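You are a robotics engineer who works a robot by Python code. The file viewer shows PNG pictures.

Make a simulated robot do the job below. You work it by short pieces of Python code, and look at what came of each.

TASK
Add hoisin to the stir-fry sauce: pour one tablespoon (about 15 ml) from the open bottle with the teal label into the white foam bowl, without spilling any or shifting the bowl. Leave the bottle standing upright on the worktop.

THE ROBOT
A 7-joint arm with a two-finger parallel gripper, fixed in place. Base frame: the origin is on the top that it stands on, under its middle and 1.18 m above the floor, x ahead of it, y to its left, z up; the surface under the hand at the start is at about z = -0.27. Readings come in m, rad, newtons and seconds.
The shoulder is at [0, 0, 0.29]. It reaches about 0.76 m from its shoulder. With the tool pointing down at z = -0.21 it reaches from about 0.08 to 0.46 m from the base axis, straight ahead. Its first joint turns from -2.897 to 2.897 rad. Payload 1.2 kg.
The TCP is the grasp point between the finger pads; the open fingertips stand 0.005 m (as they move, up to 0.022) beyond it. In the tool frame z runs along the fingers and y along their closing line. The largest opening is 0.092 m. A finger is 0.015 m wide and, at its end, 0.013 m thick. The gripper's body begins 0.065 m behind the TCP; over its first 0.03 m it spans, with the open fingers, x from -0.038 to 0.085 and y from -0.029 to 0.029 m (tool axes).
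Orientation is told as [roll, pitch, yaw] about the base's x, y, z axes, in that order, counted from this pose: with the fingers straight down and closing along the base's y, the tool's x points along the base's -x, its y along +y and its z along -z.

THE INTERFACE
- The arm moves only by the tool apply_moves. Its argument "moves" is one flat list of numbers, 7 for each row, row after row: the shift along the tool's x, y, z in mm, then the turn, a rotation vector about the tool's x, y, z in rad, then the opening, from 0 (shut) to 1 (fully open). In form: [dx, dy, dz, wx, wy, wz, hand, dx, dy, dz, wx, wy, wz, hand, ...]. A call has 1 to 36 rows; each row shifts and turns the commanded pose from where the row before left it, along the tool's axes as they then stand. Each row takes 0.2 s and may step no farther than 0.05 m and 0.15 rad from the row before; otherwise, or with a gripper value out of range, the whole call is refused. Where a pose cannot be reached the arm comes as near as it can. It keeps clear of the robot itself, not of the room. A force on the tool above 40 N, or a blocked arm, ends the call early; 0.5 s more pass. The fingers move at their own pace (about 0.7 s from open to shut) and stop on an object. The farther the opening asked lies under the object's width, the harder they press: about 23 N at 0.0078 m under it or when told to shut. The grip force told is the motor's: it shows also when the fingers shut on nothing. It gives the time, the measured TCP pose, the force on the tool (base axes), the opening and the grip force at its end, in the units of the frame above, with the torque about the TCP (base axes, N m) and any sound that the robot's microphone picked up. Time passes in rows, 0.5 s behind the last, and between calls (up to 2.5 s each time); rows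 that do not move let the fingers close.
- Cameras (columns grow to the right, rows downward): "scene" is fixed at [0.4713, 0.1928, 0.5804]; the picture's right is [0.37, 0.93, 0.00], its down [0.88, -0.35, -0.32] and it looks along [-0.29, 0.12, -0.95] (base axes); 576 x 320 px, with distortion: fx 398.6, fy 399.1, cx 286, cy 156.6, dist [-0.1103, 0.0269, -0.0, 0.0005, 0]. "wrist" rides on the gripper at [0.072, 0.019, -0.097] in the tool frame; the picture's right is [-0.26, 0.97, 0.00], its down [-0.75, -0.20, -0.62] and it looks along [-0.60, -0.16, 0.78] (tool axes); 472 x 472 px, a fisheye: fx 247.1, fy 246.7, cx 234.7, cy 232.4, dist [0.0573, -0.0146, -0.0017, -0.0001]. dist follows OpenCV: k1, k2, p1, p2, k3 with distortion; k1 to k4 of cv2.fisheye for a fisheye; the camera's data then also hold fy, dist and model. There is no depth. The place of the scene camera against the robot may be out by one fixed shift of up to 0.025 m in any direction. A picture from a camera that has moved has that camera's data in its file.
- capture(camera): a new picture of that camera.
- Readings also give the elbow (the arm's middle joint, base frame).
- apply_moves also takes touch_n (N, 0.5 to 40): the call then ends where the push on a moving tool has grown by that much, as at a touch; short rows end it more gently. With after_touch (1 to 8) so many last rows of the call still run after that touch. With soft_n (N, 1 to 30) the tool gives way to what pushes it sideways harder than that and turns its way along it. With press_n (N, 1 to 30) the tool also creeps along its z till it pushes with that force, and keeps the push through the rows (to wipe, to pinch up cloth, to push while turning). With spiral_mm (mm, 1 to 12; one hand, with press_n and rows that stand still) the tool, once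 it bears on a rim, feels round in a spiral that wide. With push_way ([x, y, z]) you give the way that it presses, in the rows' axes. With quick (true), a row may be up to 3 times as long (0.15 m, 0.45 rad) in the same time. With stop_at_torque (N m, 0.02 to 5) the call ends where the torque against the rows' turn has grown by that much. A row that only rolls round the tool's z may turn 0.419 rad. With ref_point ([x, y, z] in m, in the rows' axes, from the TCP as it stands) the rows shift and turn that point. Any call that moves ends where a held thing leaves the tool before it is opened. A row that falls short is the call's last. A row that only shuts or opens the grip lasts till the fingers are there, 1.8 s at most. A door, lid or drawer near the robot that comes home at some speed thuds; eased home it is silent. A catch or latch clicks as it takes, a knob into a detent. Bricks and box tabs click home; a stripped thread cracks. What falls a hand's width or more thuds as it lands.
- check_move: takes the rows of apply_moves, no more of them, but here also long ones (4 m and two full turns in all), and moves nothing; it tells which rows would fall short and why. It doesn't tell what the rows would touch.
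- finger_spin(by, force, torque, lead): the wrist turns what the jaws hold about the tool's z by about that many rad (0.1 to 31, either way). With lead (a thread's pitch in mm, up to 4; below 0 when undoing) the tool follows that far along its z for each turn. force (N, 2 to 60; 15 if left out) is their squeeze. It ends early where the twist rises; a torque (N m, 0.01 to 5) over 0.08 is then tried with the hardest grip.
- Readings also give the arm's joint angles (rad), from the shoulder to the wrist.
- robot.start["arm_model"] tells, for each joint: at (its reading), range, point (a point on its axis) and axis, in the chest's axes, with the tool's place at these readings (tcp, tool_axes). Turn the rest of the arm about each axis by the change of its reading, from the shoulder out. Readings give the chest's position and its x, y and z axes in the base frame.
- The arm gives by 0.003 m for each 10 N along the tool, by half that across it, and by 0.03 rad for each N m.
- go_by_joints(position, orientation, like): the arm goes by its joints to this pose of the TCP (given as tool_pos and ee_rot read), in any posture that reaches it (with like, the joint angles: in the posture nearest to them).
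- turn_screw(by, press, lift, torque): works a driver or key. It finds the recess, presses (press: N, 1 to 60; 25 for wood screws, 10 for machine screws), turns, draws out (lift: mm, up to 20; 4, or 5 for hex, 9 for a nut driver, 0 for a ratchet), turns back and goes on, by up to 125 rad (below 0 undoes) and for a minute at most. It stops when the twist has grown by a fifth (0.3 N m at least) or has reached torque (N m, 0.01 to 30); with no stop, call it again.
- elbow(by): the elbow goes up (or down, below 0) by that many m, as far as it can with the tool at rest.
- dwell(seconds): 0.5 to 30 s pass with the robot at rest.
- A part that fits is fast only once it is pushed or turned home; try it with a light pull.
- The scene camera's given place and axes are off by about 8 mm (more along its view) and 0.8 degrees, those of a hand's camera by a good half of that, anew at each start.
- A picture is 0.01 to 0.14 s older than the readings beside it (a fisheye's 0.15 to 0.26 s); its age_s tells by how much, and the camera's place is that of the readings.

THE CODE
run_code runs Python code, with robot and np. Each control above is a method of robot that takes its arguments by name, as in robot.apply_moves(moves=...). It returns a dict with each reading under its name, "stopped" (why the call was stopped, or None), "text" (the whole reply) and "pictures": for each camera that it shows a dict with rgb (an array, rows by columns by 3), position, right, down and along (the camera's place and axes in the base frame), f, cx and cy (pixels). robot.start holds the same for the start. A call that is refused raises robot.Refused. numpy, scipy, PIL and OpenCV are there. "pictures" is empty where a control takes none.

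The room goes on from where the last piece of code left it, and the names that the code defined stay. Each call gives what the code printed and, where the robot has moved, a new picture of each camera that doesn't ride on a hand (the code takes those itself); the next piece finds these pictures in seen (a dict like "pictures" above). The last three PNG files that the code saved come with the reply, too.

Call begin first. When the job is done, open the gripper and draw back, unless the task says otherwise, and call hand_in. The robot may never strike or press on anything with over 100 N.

Request:
begin()

```text
The code runs in /workdir/runs/start0.
time_s: 0.0
tool_pos: [0.3267, 0.2871, 0.1212]
ee_rot: [0.0, -0.001, 0.002]
force: [-0.2, -0.1, -0.5]
ft_torque: [-0.01, 0.01, 0.03]
opening: 0.092
gripper_force: 0.0
joint angles: [-0.721, 0.749, 0.003, 1.588, 0.003, 0.803, 0.721]
elbow: [0.1637, 0.1435, 0.4809]
chest position: [-0.0003, 0.0001, 0.29]
chest axes: [[1.0, 0.0004, 0.0], [-0.0004, 1.0, 0.0], [0.0, 0.0, 1.0]]
at 0 s; pictures: scene
```

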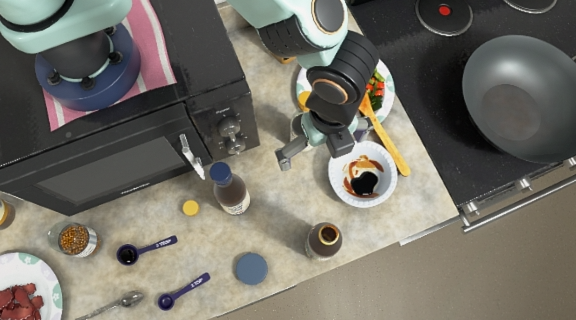

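```python
import cv2, json
from PIL import Image
print(robot.start.keys())
for k,v in robot.start.items():
    if k!='pictures': print(k, v)
s=robot.capture(camera='scene'); w=robot.capture(camera='wrist')
print(s.keys())
for r in (s,w):
    for n,p in r['pictures'].items():
        print(n,{k:v for k,v in p.items() if k!='rgb'})
def sv(rgb,name,k=3,box=None):
    im=Image.fromarray(np.asarray(rgb).astype(np.uint8))
    if box: im=im.crop(box)
    im=im.resize((int(im.width*k),int(im.height*k)),Image.LANCZOS); im.save(name)
sv(s['pictures']['scene']['rgb'],'s.png',3)
sv(w['pictures']['wrist']['rgb'],'w.png',2)
```

```text
dict_keys(['stopped', 'text', 'time_s', 'tool_pos', 'ee_rot', 'force', 'ft_torque', 'opening', 'gripper_force', 'joint angles', 'elbow', 'chest position', 'chest axes', 'pictures', 'arm_model'])
stopped None
text time_s: 0.0
tool_pos: [0.3267, 0.2871, 0.1212]
ee_rot: [0.0, -0.001, 0.002]
force: [-0.2, -0.1, -0.5]
ft_torque: [-0.01, 0.01, 0.03]
opening: 0.092
gripper_force: 0.0
joint angles: [-0.721, 0.749, 0.003, 1.588, 0.003, 0.803, 0.721]
elbow: [0.1637, 0.1435, 0.4809]
chest position: [-0.0003, 0.0001, 0.29]
chest axes: [[1.0, 0.0004, 0.0], [-0.0004, 1.0, 0.0], [0.0, 0.0, 1.0]]
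time_s 0.0
tool_pos [0.3267, 0.2871, 0.1212]
ee_rot [0.0, -0.001, 0.002]
force [-0.2, -0.1, -0.5]
ft_torque [-0.01, 0.01, 0.03]
opening 0.092
gripper_force 0.0
joint angles [-0.721, 0.749, 0.003, 1.588, 0.003, 0.803, 0.721]
elbow [0.1637, 0.1435, 0.4809]
chest position [-0.0003, 0.0001, 0.29]
chest axes [[1.0, 0.0004, 0.0], [-0.0004, 1.0, 0.0], [0.0, 0.0, 1.0]]
arm_model {'at': [-0.72082, 0.74962, 0.00349, 1.5886, 0.00349, 0.80338, 0.72047], 'range': [[-2.86234, 2.86234], [-1.46608, 2.05949], [-2.56563, 2.56563], [0.03491, 2.56563], [-1.46608, 1.46608], [-2.00713, 2.00713], [-3.00197, 3.00197]], 'point': [[0.0, 0.0, -0.1], [0.0, 0.0, 0.0], [0.0445, 0.0391, 0.0637], [0.1649, 0.145, 0.1919], [0.2968, 0.2619, 0.0635], [0.326, 0.2876, 0.026], [0.326, 0.2876, -0.044]], 'axis': [[0.0, 0.0, -1.0], [-0.66, 0.7513, 0.0], [0.5119, 0.4497, 0.732], [-0.6619, 0.7496, 0.0024], [-0.5215, -0.4583, -0.7197], [-0.6601, 0.7512, 0.0], [0.0, 0.0, -1.0]], 'slides': [False, False, False, False, False, False, False], 'tcp': [0.326, 0.2876, -0.17], 'tool_axes': [[-1.0, -0.0004, 0.0], [-0.0004, 1.0, 0.0], [0.0, 0.0, -1.0]]}
dict_keys(['stopped', 'text', 'taken', 'pictures'])
scene {'position': array([0.4713, 0.1928, 0.5804]), 'right': array([0.3711, 0.9286, 0.    ]), 'down': array([ 0.8809, -0.352 , -0.3164]), 'along': array([-0.2938,  0.1174, -0.9486]), 'f': 398.6, 'cx': 286.0, 'cy': 156.6, 'fy': 399.1, 'dist': array([-0.1103,  0.0269, -0.    ,  0.0005,  0.    ]), 'model': 'radial', 'age_s': 0.104}
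wrist {'position': array([0.2542, 0.3076, 0.2185]), 'right': array([ 2.608e-01,  9.654e-01, -3.000e-04]), 'down': array([ 0.7544, -0.2037,  0.624 ]), 'along': array([ 0.6024, -0.163 , -0.7814]), 'f': 247.1, 'cx': 234.7, 'cy': 232.4, 'fy': 246.7, 'dist': array([ 0.0573, -0.0146, -0.0017, -0.0001]), 'model': 'fisheye', 'age_s': 0.16}
at 0 s; pictures: s.png, w.png
```

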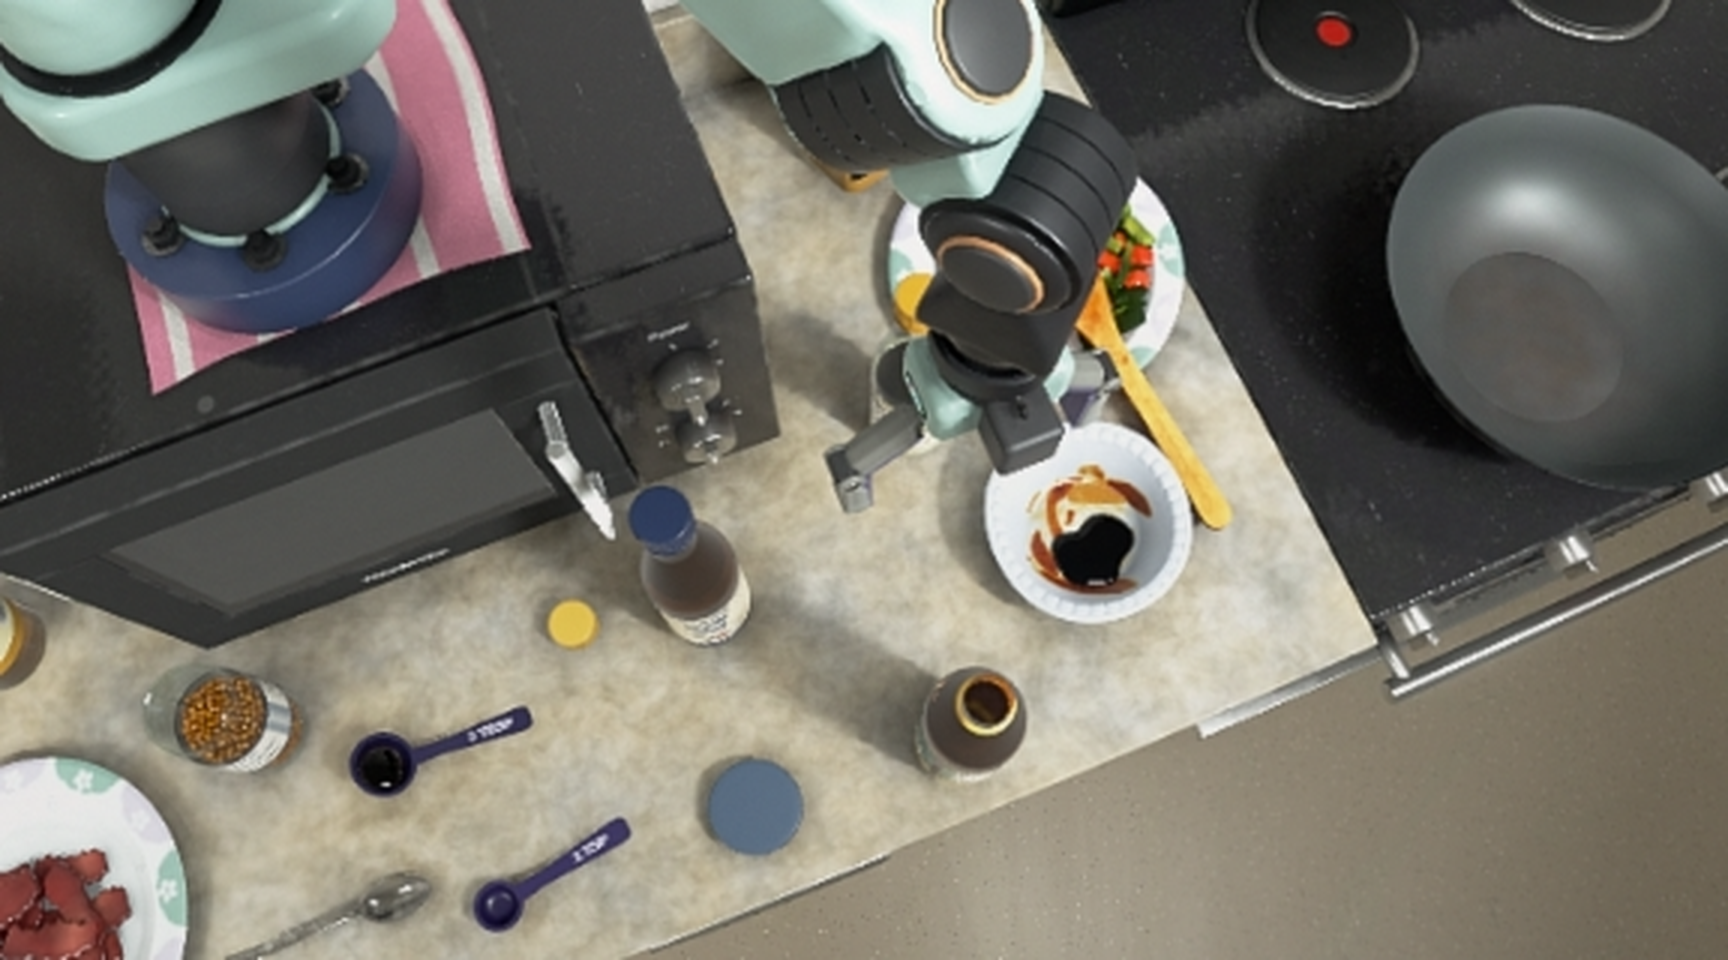

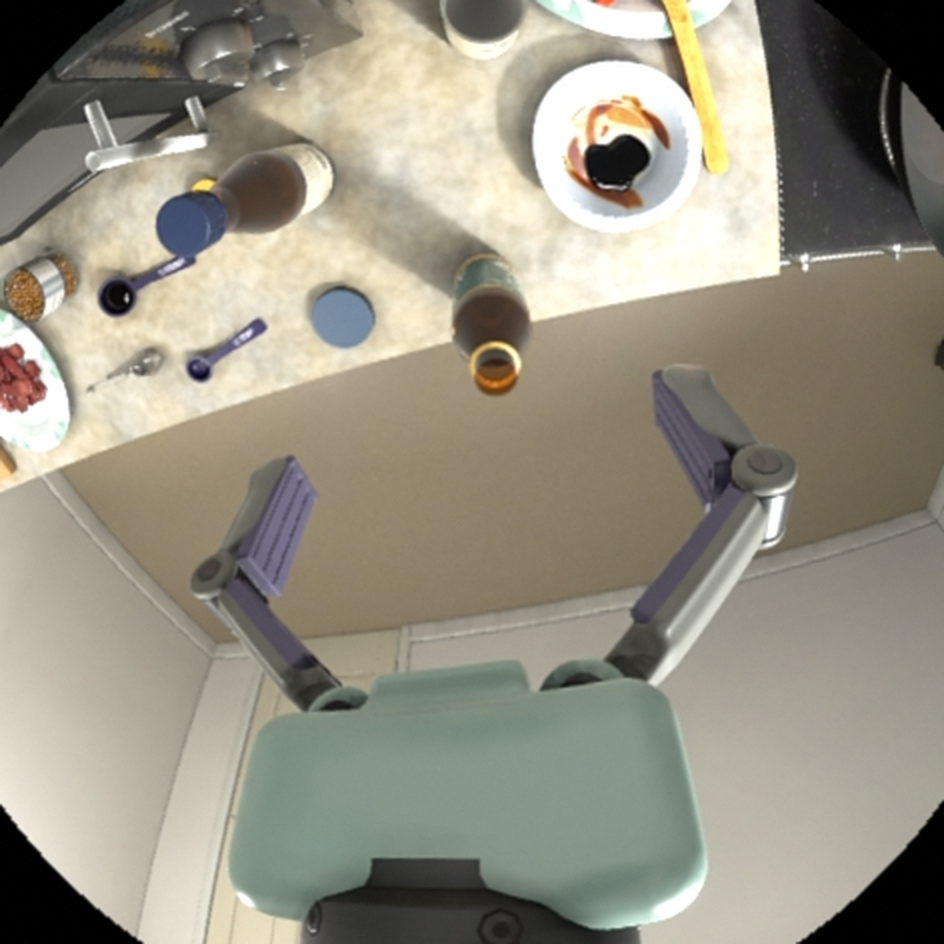

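```python
from scipy.spatial.transform import Rotation as Rot
def ray(p,u,v):
    K=np.array([[p['f'],0,p['cx']],[0,p.get('fy',p['f']),p['cy']],[0,0,1.]])
    pt=np.array([[[u,v]]],float)
    if p['model']=='fisheye':
        x=(u-p['cx'])/p['f']; y=(v-p['cy'])/p['fy']; td=np.hypot(x,y); t=td; k=p['dist']
        for i in range(30):
            t=t-(t*(1+k[0]*t**2+k[1]*t**4+k[2]*t**6+k[3]*t**8)-td)/(1+3*k[0]*t**2+5*k[1]*t**4+7*k[2]*t**6+9*k[3]*t**8)
        c=np.array([np.sin(t)*x/max(td,1e-9),np.sin(t)*y/max(td,1e-9),np.cos(t)])
    else:
        q=cv2.undistortPoints(pt,K,np.array(p['dist']))[0,0]; c=np.array([q[0],q[1],1.]); c/=np.linalg.norm(c)
    return np.array(p['position']), c[0]*np.array(p['right'])+c[1]*np.array(p['down'])+c[2]*np.array(p['along'])
def proj(p,X):
    X=np.atleast_2d(X)-np.array(p['position'])
    c=np.stack([X@np.array(p['right']),X@np.array(p['down']),X@np.array(p['along'])],1); k=p['dist']
    if p['model']=='fisheye':
        r=np.hypot(c[:,0],c[:,1]); t=np.arctan2(r,c[:,2]); td=t*(1+k[0]*t**2+k[1]*t**4+k[2]*t**6+k[3]*t**8)
        x=c[:,0]/r*td; y=c[:,1]/r*td
    else:
        x=c[:,0]/c[:,2]; y=c[:,1]/c[:,2]; r2=x*x+y*y; g=1+k[0]*r2+k[1]*r2**2+k[4]*r2**3
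        x,y=x*g+2*k[2]*x*y+k[3]*(r2+2*x*x), y*g+k[2]*(r2+2*y*y)+2*k[3]*x*y
    return np.stack([x*p['f']+p['cx'],y*p['fy']+p['cy']],1)
def onz(p,u,v,z):
    o,d=ray(p,u,v); return o+d*(z-o[2])/d[2]
def tri(obs):
    A=np.zeros((3,3));b=np.zeros(3);R=[]
    for p,u,v in obs:
        o,d=ray(p,u,v); M=np.eye(3)-np.outer(d,d); A+=M;b+=M@o;R.append((o,M))
    X=np.linalg.solve(A,b); return X,[round(float(np.linalg.norm(M@(X-o))),4) for o,M in R]
S0=s['pictures']['scene']; W0=w['pictures']['wrist']
np.set_printoptions(precision=4,suppress=True)
print('mouth',tri([(S0,987/3,702/3),(W0,495/2,366/2)]))
print('bowl',tri([(S0,1089/3,522/3),(W0,617/2,146/2)]))
print('bluecap',tri([(S0,660/3,514/3),(W0,184/2,225/2)]))
print('lid',tri([(S0,756/3,806/3),(W0,343/2,318/2)]))
print('spoon',tri([(S0,383/3,764/3),(W0,118/2,297/2)]))
print('corner',tri([(S0,1376/3,645/3),(W0,779/2,273/2)]))
print('spat',tri([(S0,1215/3,520/3),(W0,716/2,166/2)]))
for i in range(4):
    r=robot.dwell(seconds=5); print(r['text'])
```

```text
mouth (array([ 0.415 ,  0.2877, -0.0927]), [0.0049, 0.0049])
bowl (array([ 0.3048,  0.445 , -0.2921]), [0.0034, 0.0034])
bluecap (array([ 0.2574,  0.1569, -0.0323]), [0.0084, 0.0084])
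lid (array([ 0.4052,  0.1369, -0.2619]), [0.0068, 0.0068])
spoon (array([ 0.2874, -0.0887, -0.2368]), [0.0072, 0.0072])
corner (array([ 0.4723,  0.6182, -0.3008]), [0.004, 0.004])
spat (array([ 0.339,  0.543, -0.295]), [0.0021, 0.0021])
time_s: 5.0
tool_pos: [0.3268, 0.2869, 0.1212]
ee_rot: [0.0, -0.001, 0.002]
force: [0.5, -0.2, -0.3]
mean force: [0.04, 0.02, -0.02]
ft_torque: [-0.04, -0.01, 0.01]
opening: 0.092
gripper_force: 0.1
joint angles: [-0.721, 0.749, 0.003, 1.588, 0.003, 0.803, 0.721]
elbow: [0.1637, 0.1435, 0.4809]
chest position: [-0.0003, 0.0001, 0.29]
chest axes: [[1.0, 0.0, 0.0], [0.0, 1.0, 0.0], [0.0, 0.0, 1.0]]
time_s: 10.0
tool_pos: [0.3268, 0.287, 0.1212]
ee_rot: [0.0, -0.001, 0.002]
force: [0.0, 0.7, 0.4]
mean force: [-0.13, -0.03, -0.02]
ft_torque: [-0.01, 0.03, 0.0]
opening: 0.092
gripper_force: 0.1
joint angles: [-0.721, 0.749, 0.003, 1.588, 0.003, 0.803, 0.721]
elbow: [0.1637, 0.1435, 0.4809]
chest position: [-0.0003, 0.0001, 0.29]
chest axes: [[1.0, 0.0, 0.0], [0.0, 1.0, 0.0], [0.0, 0.0, 1.0]]
time_s: 15.0
tool_pos: [0.3268, 0.2869, 0.1212]
ee_rot: [0.0, -0.001, 0.002]
force: [1.0, 0.9, -0.5]
mean force: [-0.02, -0.02, -0.06]
ft_torque: [0.0, -0.01, 0.03]
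opening: 0.092
gripper_force: 0.0
joint angles: [-0.721, 0.749, 0.003, 1.588, 0.003, 0.803, 0.721]
elbow: [0.1637, 0.1435, 0.4809]
chest position: [-0.0003, 0.0001, 0.29]
chest axes: [[1.0, 0.0, 0.0], [0.0, 1.0, 0.0], [0.0, 0.0, 1.0]]
time_s: 20.0
tool_pos: [0.3268, 0.287, 0.1212]
ee_rot: [0.0, -0.001, 0.002]
force: [0.0, 0.2, 0.5]
mean force: [0.03, 0.02, -0.1]
ft_torque: [0.03, -0.02, -0.01]
opening: 0.092
gripper_force: 0.1
joint angles: [-0.721, 0.749, 0.003, 1.588, 0.003, 0.803, 0.721]
elbow: [0.1637, 0.1435, 0.4809]
chest position: [-0.0003, 0.0001, 0.29]
chest axes: [[1.0, 0.0, 0.0], [0.0, 1.0, 0.0], [0.0, 0.0, 1.0]]
at 20 s; pictures: scene
```

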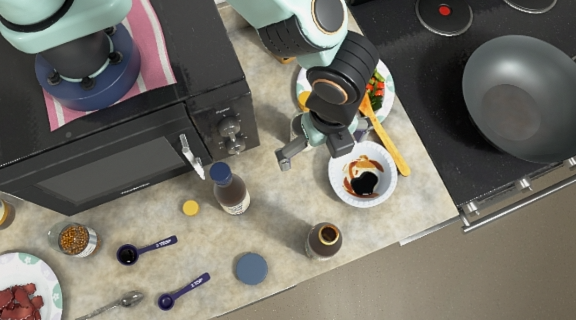

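```python
import time
R0=np.diag([-1.,1,-1])
def Rof(e): return Rot.from_euler('xyz',e).as_matrix()@R0
def Eof(R): return Rot.from_matrix(R@R0.T).as_euler('xyz')
last=r
def pose(r=None):
    r=r or last
    return np.array(r['tool_pos']),Rof(r['ee_rot'])
def rows_between(p0,Ra,p1,Rb,hand,step=0.03,astep=0.1,n=None):
    rv=Rot.from_matrix(Ra.T@Rb).as_rotvec()
    if n is None: n=max(1,int(np.ceil(max(np.linalg.norm(p1-p0)/step,np.linalg.norm(rv)/astep))))
    out=[];Rc=Ra
    for i in range(n):
        d=Rc.T@((p1-p0)/n)*1000
        out+= [*d,*(rv/n),hand]
        Rc=Rc@Rot.from_rotvec(rv/n).as_matrix()
    return [float(x) for x in out]
HAND=1.0
def brief(r):
    print('t',r['time_s'],'pos',r['tool_pos'],'rot',r['ee_rot'],'F',r['force'],r.get('mean force'),'T',r['ft_torque'],'op',r['opening'],r['gripper_force'],'q',r['joint angles'],'elb',r['elbow'],'STOP',r['stopped'])
def go(p,R=None,step=0.03,astep=0.1,hand=None,quiet=False,**kw):
    global last
    p0,Ra=pose(); R=Ra if R is None else R
    m=rows_between(p0,Ra,np.array(p,float),R,HAND if hand is None else hand,step,astep)
    for i in range(0,len(m),36*7):
        last=robot.apply_moves(moves=m[i:i+36*7],**kw)
        if last['stopped']: break
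    if not quiet: brief(last)
    return last
def chk(p,R,hand=1.0,frm=None):
    p0,Ra=frm or pose()
    m=rows_between(p0,Ra,np.array(p,float),R,hand,0.05,0.15)
    return robot.check_move(moves=m)['text']
def cap(c='wrist'):
    return robot.capture(camera=c)['pictures'][c]
def wait(s):
    global last
    last=robot.dwell(seconds=s); return last
Ws=[W0]
t=time.time()
go([0.26,0.40,0.10],Rof([0,0,0])); wait(0.5); Ws.append(cap())
sv(Ws[-1]['rgb'],'w1.png',2)
go([0.38,0.33,0.06],Rof([0,0.35,0])); wait(0.5); Ws.append(cap())
sv(Ws[-1]['rgb'],'w2.png',2)
print(time.time()-t, last['text'])
```

```text
t 21.5 pos [0.2594, 0.3997, 0.1] rot [-0.002, -0.001, 0.002] F [-0.5, 0.2, -0.4] None T [-0.04, 0.0, -0.01] op 0.092 0.1 q [-0.946, 0.92, 0.11, 1.33, 0.14, 0.89, 0.902] elb [0.1436, 0.2027, 0.4412] STOP None
t 23.6 pos [0.3791, 0.3329, 0.0591] rot [0.006, 0.355, -0.002] F [-0.6, 0.7, -1.6] None T [-0.04, -0.03, -0.01] op 0.092 0.0 q [-0.583, 1.436, 0.213, 0.468, -0.073, 1.524, 0.717] elb [0.241, 0.1666, 0.299] STOP None
11.437231302261353 time_s: 24.1
tool_pos: [0.3793, 0.3333, 0.0594]
ee_rot: [0.004, 0.352, -0.002]
force: [1.4, 0.7, 0.0]
mean force: [-0.26, 0.27, -0.02]
ft_torque: [0.03, -0.02, -0.02]
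opening: 0.092
gripper_force: 0.1
joint angles: [-0.583, 1.435, 0.211, 0.471, -0.073, 1.522, 0.717]
elbow: [0.241, 0.1666, 0.299]
chest position: [-0.0003, 0.0001, 0.29]
chest axes: [[1.0, 0.0, 0.0], [0.0, 1.0, 0.0], [0.0, 0.0, 1.0]]
at 24 s; pictures: scene, w1.png, w2.png
```

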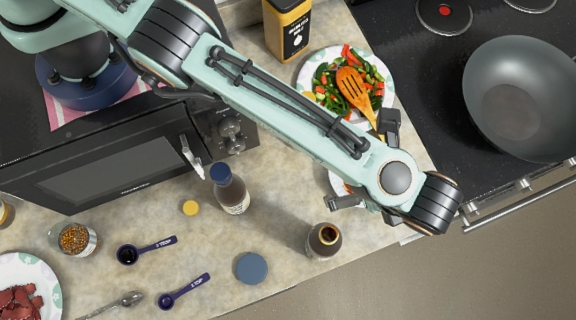

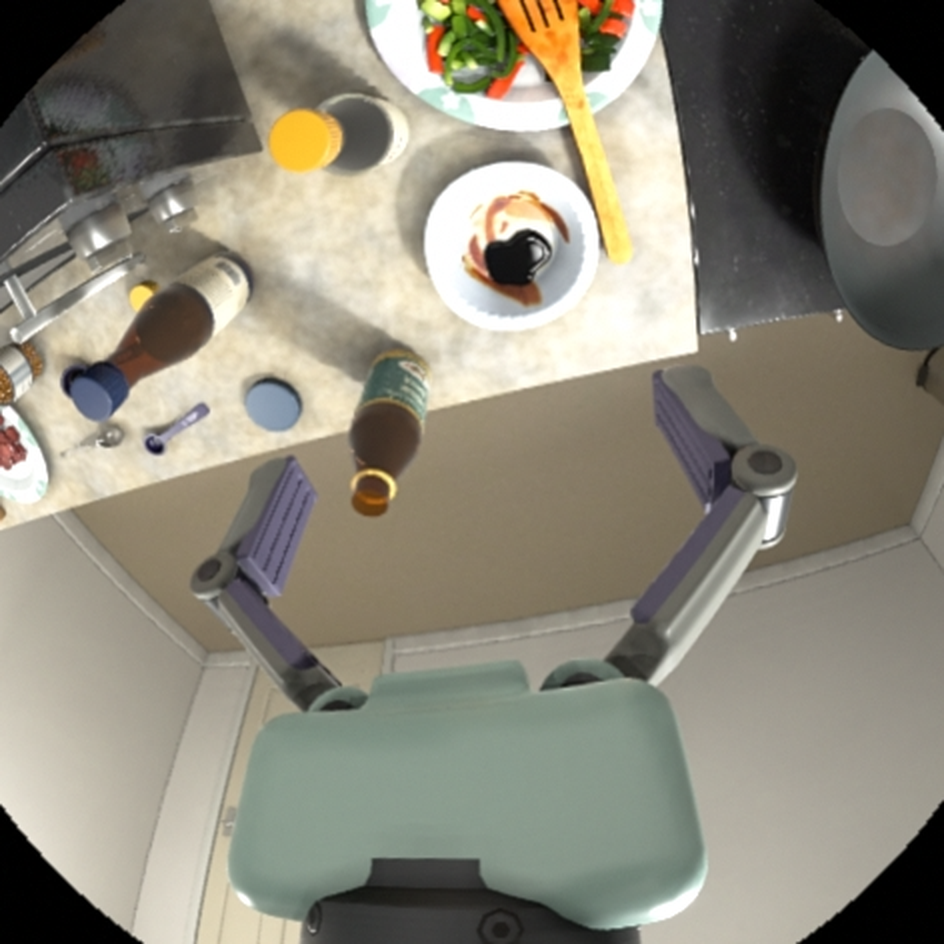

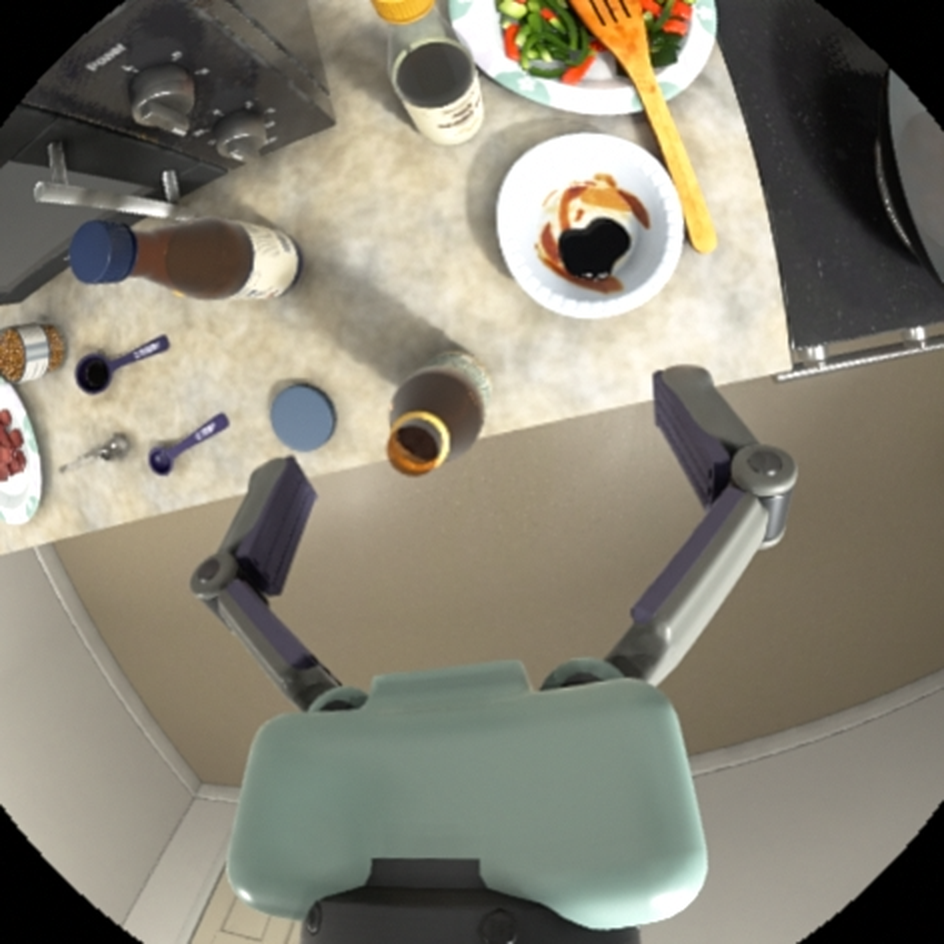

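```python
W1,W2=Ws[1],Ws[2]
def T3(a,b,c): return tri([(W0,a[0]/2,a[1]/2),(W1,b[0]/2,b[1]/2),(W2,c[0]/2,c[1]/2)])
print('lid',T3((343,318),(273,405),(303,416)))
print('bowlrim',T3((617,146),(512,245),(590,224)))
print('tsp',T3((199,368),(155,444),(161,461)))
print('corner',T3((779,273),(697,351),(791,372)))
print('spat',T3((716,166),(619,256),(704,244)))
print('bluecap',T3((184,225),(95,395),(92,253)))
print('ring',T3((495,362),(373,485),(420,437)))
print('yellow',tri([(W1,298/2,141/2),(W2,403/2,0)]))
def crop(p,box,k): 
    return Image.fromarray(p['rgb']).crop(box).resize((int((box[2]-box[0])*k),int((box[3]-box[1])*k)),Image.BICUBIC)
def mosaic(ims,name):
    Wd=sum(i.width for i in ims);H=max(i.height for i in ims); m=Image.new('RGB',(Wd,H));x=0
    for i in ims: m.paste(i,(x,0));x+=i.width
    m.save(name)
mosaic([crop(W0,(210,115,280,215),8),crop(W1,(160,165,230,265),8),crop(W2,(185,160,255,260),8)],'a.png')
mosaic([crop(W1,(200,70,320,180),7),crop(W2,(240,55,360,165),7)],'b.png')
```

```text
lid (array([ 0.3984,  0.1357, -0.2529]), [0.0009, 0.0003, 0.001])
bowlrim (array([ 0.2992,  0.4279, -0.2373]), [0.0008, 0.0004, 0.0004])
tsp (array([ 0.4006, -0.0551, -0.2546]), [0.0015, 0.0009, 0.0007])
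corner (array([ 0.4615,  0.6037, -0.269 ]), [0.0028, 0.0011, 0.0018])
spat (array([ 0.3312,  0.5215, -0.2423]), [0.0014, 0.0007, 0.001])
bluecap (array([ 0.251 ,  0.1485, -0.0375]), [0.0008, 0.0015, 0.001])
ring (array([ 0.405 ,  0.2853, -0.0814]), [0.0009, 0.0005, 0.0007])
yellow (array([ 0.1708,  0.3372, -0.0712]), [0.0032, 0.0032])
at 24 s; pictures: a.png, b.png
```

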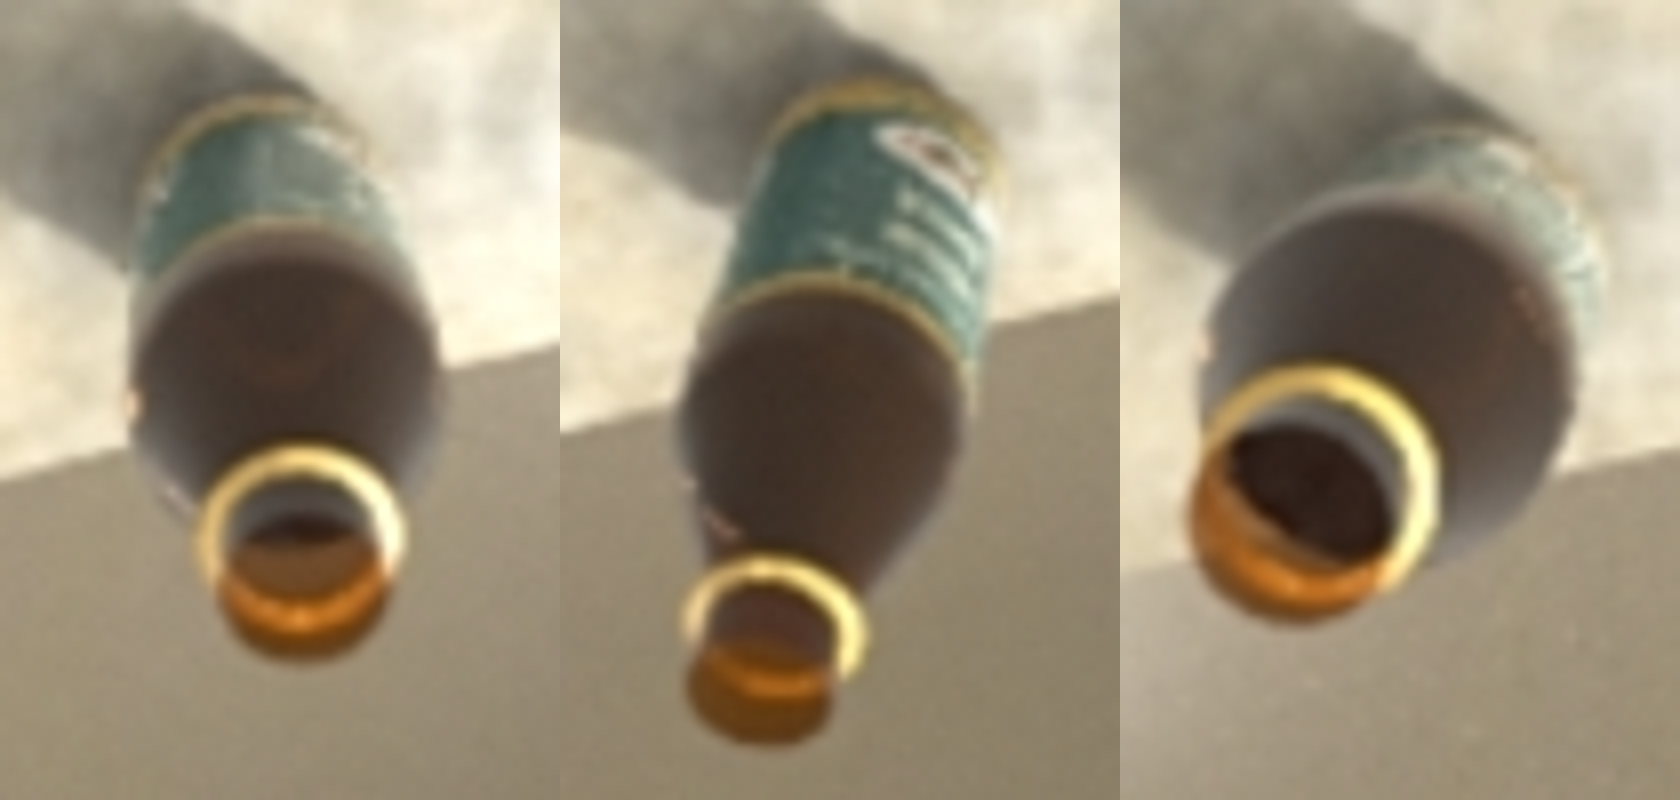

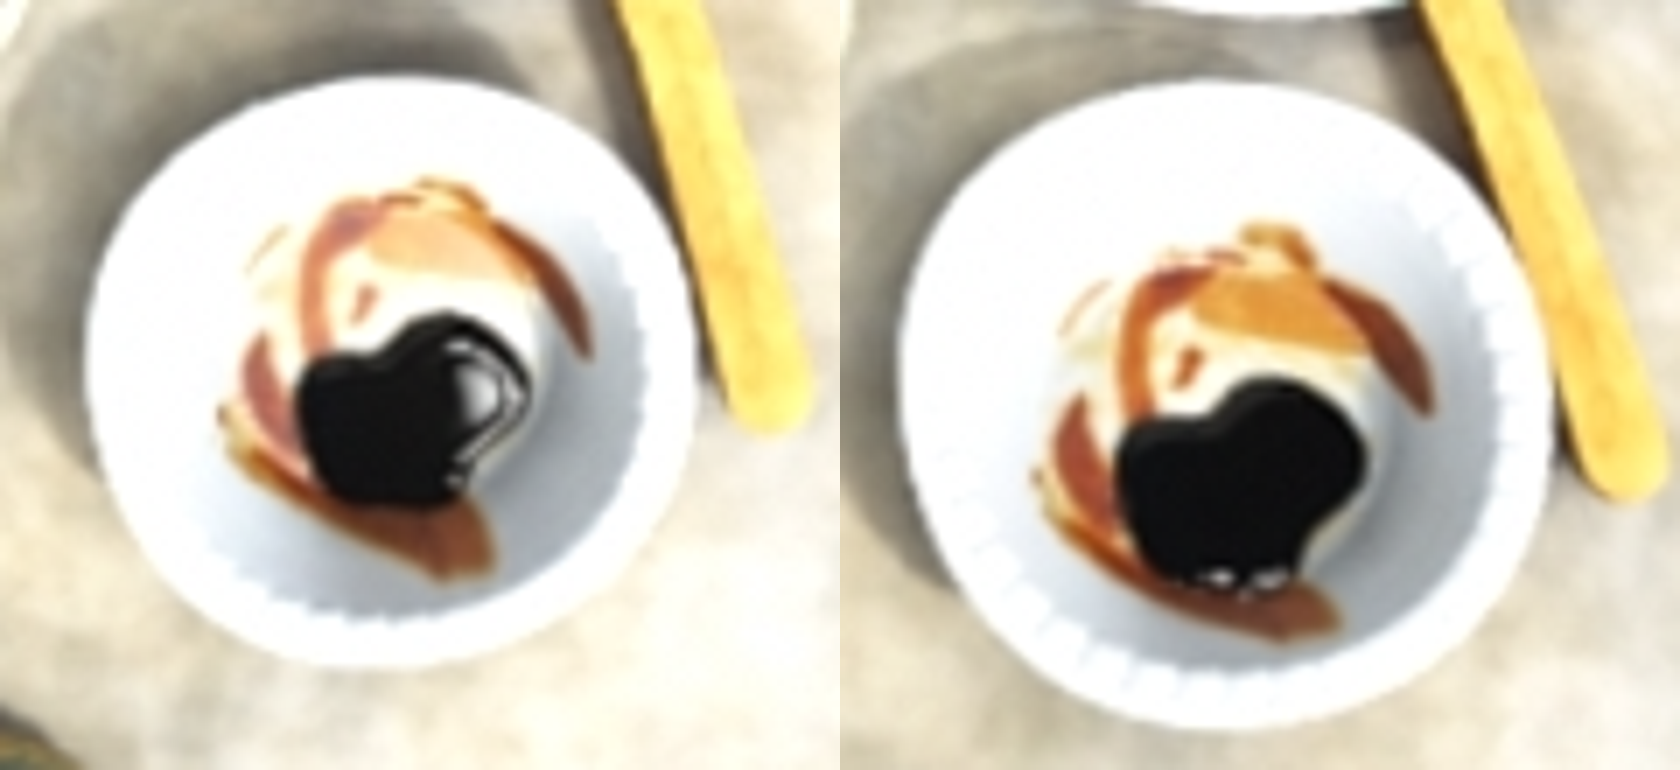

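```python
am=robot.start['arm_model']
q0=np.array(am['at']); PT=np.array(am['point'])+[0,0,0.29]; AX=np.array(am['axis']); AX/=np.linalg.norm(AX,axis=1)[:,None]
TCP0=np.array(am['tcp'])+[0,0,0.29]; RT0=np.array(am['tool_axes']).T; RNG=np.array(am['range'])
def rotm(a,t):
    K=np.array([[0,-a[2],a[1]],[a[2],0,-a[0]],[-a[1],a[0],0]]); return np.eye(3)+np.sin(t)*K+(1-np.cos(t))*K@K
def fk(q):
    R=np.eye(3);t=np.zeros(3);P=[];A=[]
    for i in range(7):
        P.append(R@PT[i]+t);A.append(R@AX[i])
        Ri=rotm(AX[i],q[i]-q0[i]); t=R@(PT[i]-Ri@PT[i])+t; R=R@Ri
    return R@TCP0+t,R@RT0,np.array(P),np.array(A)
p,R,P,A=fk(last['joint angles']); print(p,Eof(R),P)
print(chk([0.34,0.30,0.08],Rof([0,0,1.5])))
go([0.34,0.30,0.08],Rof([0,0,1.5])); wait(0.5); Ws.append(cap()); sv(Ws[-1]['rgb'],'w1.png',2)
go([0.36,0.22,0.08],Rof([0,0,2.8])); wait(0.5); Ws.append(cap()); sv(Ws[-1]['rgb'],'w2.png',2)
```

```text
[0.3796 0.3322 0.0588] [ 0.0046  0.3527 -0.0019] [[0.     0.     0.19  ]
 [0.     0.     0.29  ]
 [0.0719 0.0474 0.3018]
 [0.2398 0.1657 0.3002]
 [0.4099 0.2957 0.259 ]
 [0.4473 0.3312 0.2427]
 [0.4231 0.3315 0.177 ]]
every row is in reach
t 27.7 pos [0.3407, 0.2976, 0.0775] rot [-0.002, 0.005, 1.5] F [-0.4, -0.6, 0.3] None T [0.0, 0.0, 0.02] op 0.092 0.1 q [-1.0, 0.972, -0.564, 1.452, -0.609, 0.702, -0.419] elb [0.1497, 0.2052, 0.4329] STOP None
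t 31.4 pos [0.3601, 0.2188, 0.0811] rot [0.0, 0.0, 2.808] F [0.4, 1.0, -0.1] None T [-0.01, -0.03, -0.02] op 0.092 0.0 q [-1.038, 1.037, -0.937, 1.604, -0.923, 0.513, -1.798] elb [0.1524, 0.2114, 0.4211] STOP None
at 32 s; pictures: scene, w1.png, w2.png
```

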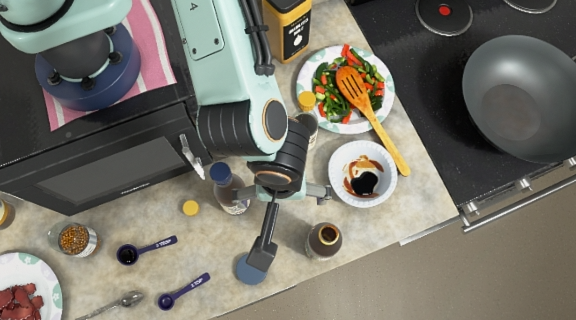

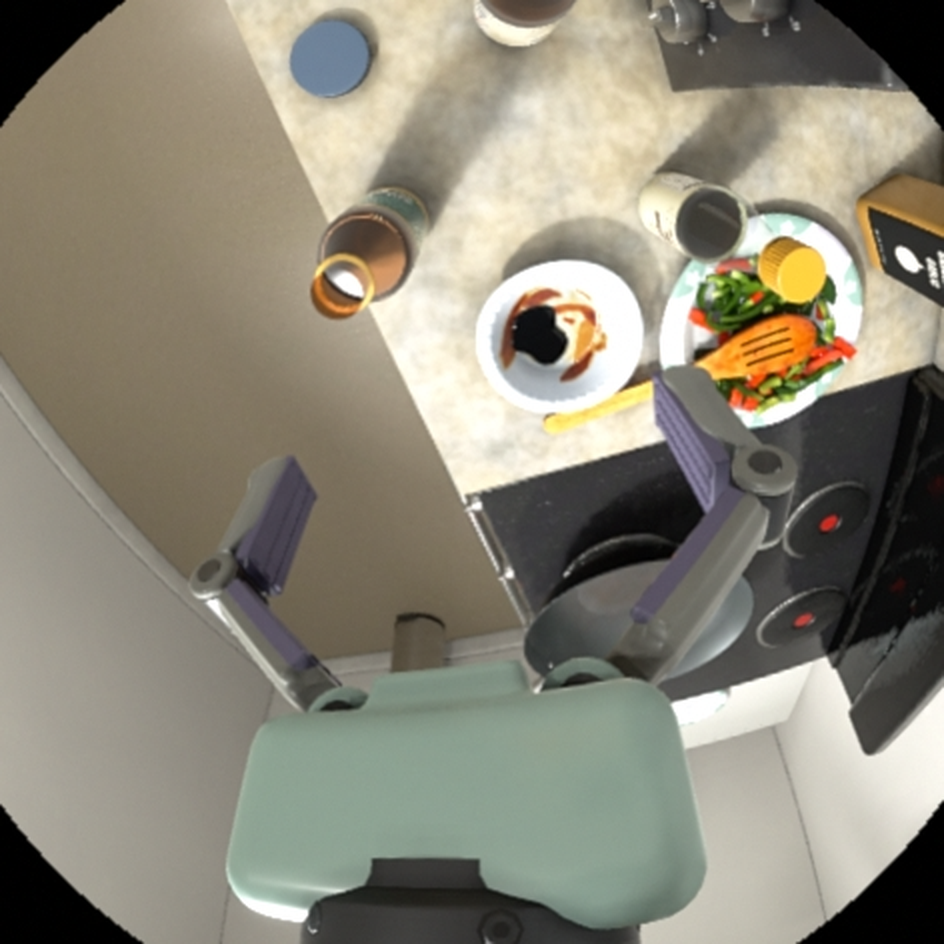

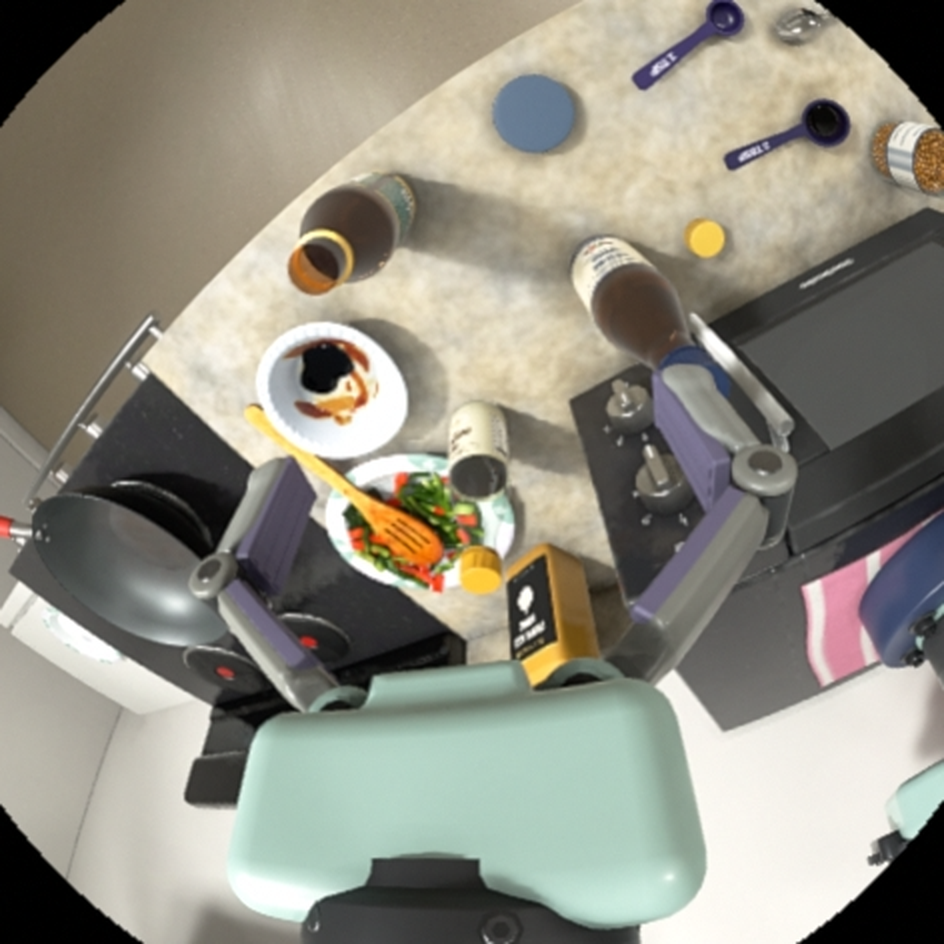

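```python
from scipy.optimize import least_squares
W3,W4=Ws[3],Ws[4]
S1=cap('scene'); sv(S1['rgb'],'s.png',3)
# obs: name -> {view:(u,v)} in 2x wrist / 3x scene px
OBS={'lid':{0:(343,318),1:(273,405),2:(303,416),3:(330,59),4:(534,114),'s':(756,808)},
'bowl':{0:(617,146),1:(512,245),2:(590,224),3:(559,336),4:(331,390),'s':(1089,522)},
'tsp':{0:(199,368),1:(155,444),2:(161,461),4:(725,17),'s':(497,906)},
'tbsp':{0:(118,297),2:(93,373),4:(826,123),'s':(383,764)},
'spat':{0:(716,163),1:(619,253),2:(704,241),3:(553,423),4:(254,415),'s':(1214,514)},
'ring':{0:(495,366),1:(373,488),2:(420,438),3:(343,281),4:(324,256),'s':(987,702)},
'ycap':{4:(705,238),1:(142,295),'s':(572,624)},
'blue':{0:(184,225),1:(95,395),2:(92,253),'s':(660,514)},
'yel':{1:(298,141),3:(798,275),4:(480,576),'s':(918,301)},
'mwbot':{0:(362,35),1:(261,153),2:(335,124),3:(672,91),4:(570,401),'s':(778,436)},
'corner':{0:(779,273),1:(697,351),2:(791,374),'s':(1376,645)},
'hob':{3:(828,523),4:(309,642),'s':(1333,32)},
}
def corr(p,x):
    B=np.array([p['right'],p['down'],p['along']]).T
    U,_,Vt=np.linalg.svd(B);B=U@Vt
    B2=B@Rot.from_rotvec(x[3:6]).as_matrix(); q=dict(p)
    q['position']=np.array(p['position'])+B@x[:3]; q['right'],q['down'],q['along']=B2.T
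    return q
names=list(OBS)
def res(x,verbose=False):
    out=[x[:3]/0.004,x[3:6]/0.007,x[6:9]/0.018,x[9:12]/0.014]
    cams={i:corr(Ws[i],x[:6]) for i in range(5)}; cams['s']=corr(S0,x[6:12])
    for j,n in enumerate(names):
        X=x[12+3*j:15+3*j]
        for v,uv in OBS[n].items():
            k=3 if v=='s' else 2
            e=proj(cams[v],X)[0]-(np.array(uv)/k-0.5+0.5/k); out.append(e/0.8)
            if verbose and np.abs(e).max()>1.2: print(n,v,e)
    return np.concatenate(out)
x0=[0]*12
for n in names: x0+=list(tri([(Ws[v],u[0]/2,u[1]/2) if v!='s' else (S0,u[0]/3,u[1]/3) for v,u in OBS[n].items()])[0])
sol=least_squares(res,x0,loss='soft_l1'); res(sol.x,True)
XW,XS=sol.x[:6],sol.x[6:12]; print(XW,XS,sol.cost)
for j,n in enumerate(names): print(n,sol.x[12+3*j:15+3*j])
Sc=corr(S0,XS)
for n,uv in dict(mwtop=(735,237),mwtop2=(0,497),mwback=(645,10)).items(): print(n,onz(Sc,uv[0]/3,uv[1]/3,0))
```

```text
bowl s [-1.2799  0.0984]
ring 1 [ 0.5392 -1.6432]
ring 2 [-0.625   2.1742]
ring 4 [-0.6539  1.3124]
ycap 1 [1.2136 0.2062]
yel 3 [-0.2374 -2.0071]
mwbot 1 [-0.0518 -1.3521]
corner 0 [-0.1239  1.5813]
corner 2 [-0.3655 -1.201 ]
[-0.0002  0.0017  0.0014  0.0002 -0.0022  0.0014] [-0.0148  0.0042 -0.0197  0.0162  0.0033 -0.0031] 23.984213942287703
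lid [ 0.4005  0.1315 -0.258 ]
bowl [ 0.3014  0.4269 -0.2396]
tsp [ 0.4003 -0.0569 -0.2544]
tbsp [ 0.2814 -0.1034 -0.2451]
spat [ 0.3307  0.5204 -0.2432]
ring [ 0.4104  0.2818 -0.0862]
ycap [ 0.2299  0.0503 -0.2575]
blue [ 0.2519  0.1473 -0.0372]
yel [ 0.1728  0.3387 -0.0554]
mwbot [ 0.1523  0.2424 -0.2475]
corner [ 0.4644  0.6012 -0.2699]
hob [-0.0417  0.851  -0.2676]
mwtop [0.1241 0.2418 0.    ]
mwtop2 [ 0.1206 -0.1933  0.    ]
mwback [-0.0515  0.2437  0.    ]
at 32 s; pictures: s.png
```

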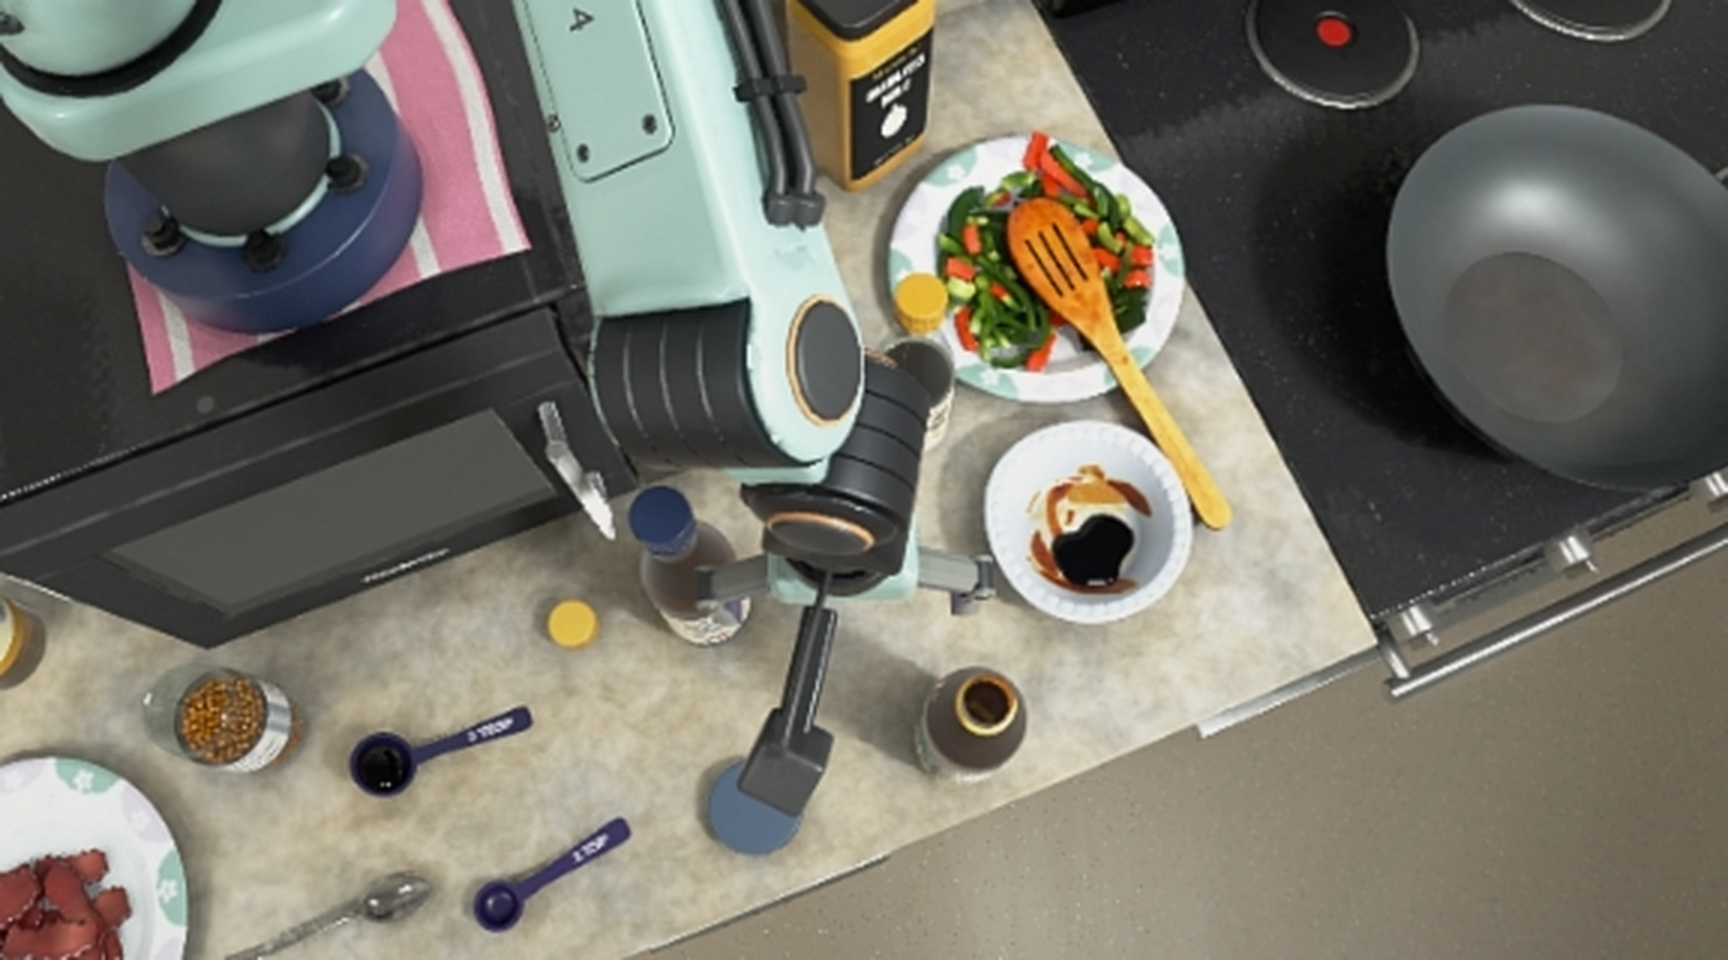

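```python
from PIL import ImageDraw
def cw(p): return corr(p,XW)
def circ(c,r,n=60,ax=None):
    a=np.linspace(0,2*np.pi,n+1)
    if ax is None: e1,e2=np.array([1.,0,0]),np.array([0,1.,0])
    else:
        e1=np.cross(ax,[0.3,0.2,0.9]); e1/=np.linalg.norm(e1); e2=np.cross(ax,e1)
    return np.array(c)+r*(np.outer(np.cos(a),e1)+np.outer(np.sin(a),e2))
def ov(p,curves,box=None,k=8,pad=8,col=(0,255,0)):
    if box is None:
        uv=np.concatenate([proj(p,c) for c in curves]); lo=uv.min(0)-pad; hi=uv.max(0)+pad; box=(int(lo[0]),int(lo[1]),int(hi[0]),int(hi[1]))
    im=crop(p,box,k); d=ImageDraw.Draw(im)
    for c in curves:
        uv=(proj(p,c)+0.5-np.array(box[:2]))*k; d.line([tuple(x) for x in uv],fill=col,width=1)
    return im
bx,by=0.409,0.282
prof=[(-0.27,0.029),(-0.17,0.029),(-0.15,0.029),(-0.086,0.018),(-0.072,0.014)]
cs=[circ([bx,by,z],r) for z,r in prof]
mosaic([ov(cw(Ws[i]),cs,k=7) for i in (0,1,2)],'a.png')
mosaic([ov(cw(Ws[i]),cs,k=7) for i in (3,4)]+[ov(Sc,cs,k=9)],'b.png')
cs=[circ([0.3014,0.4269,-0.2396],0.075)]
mosaic([ov(cw(Ws[i]),cs,k=4) for i in (1,2,3,4)],'c.png')
```

```text
at 32 s; pictures: a.png, b.png, c.png
```

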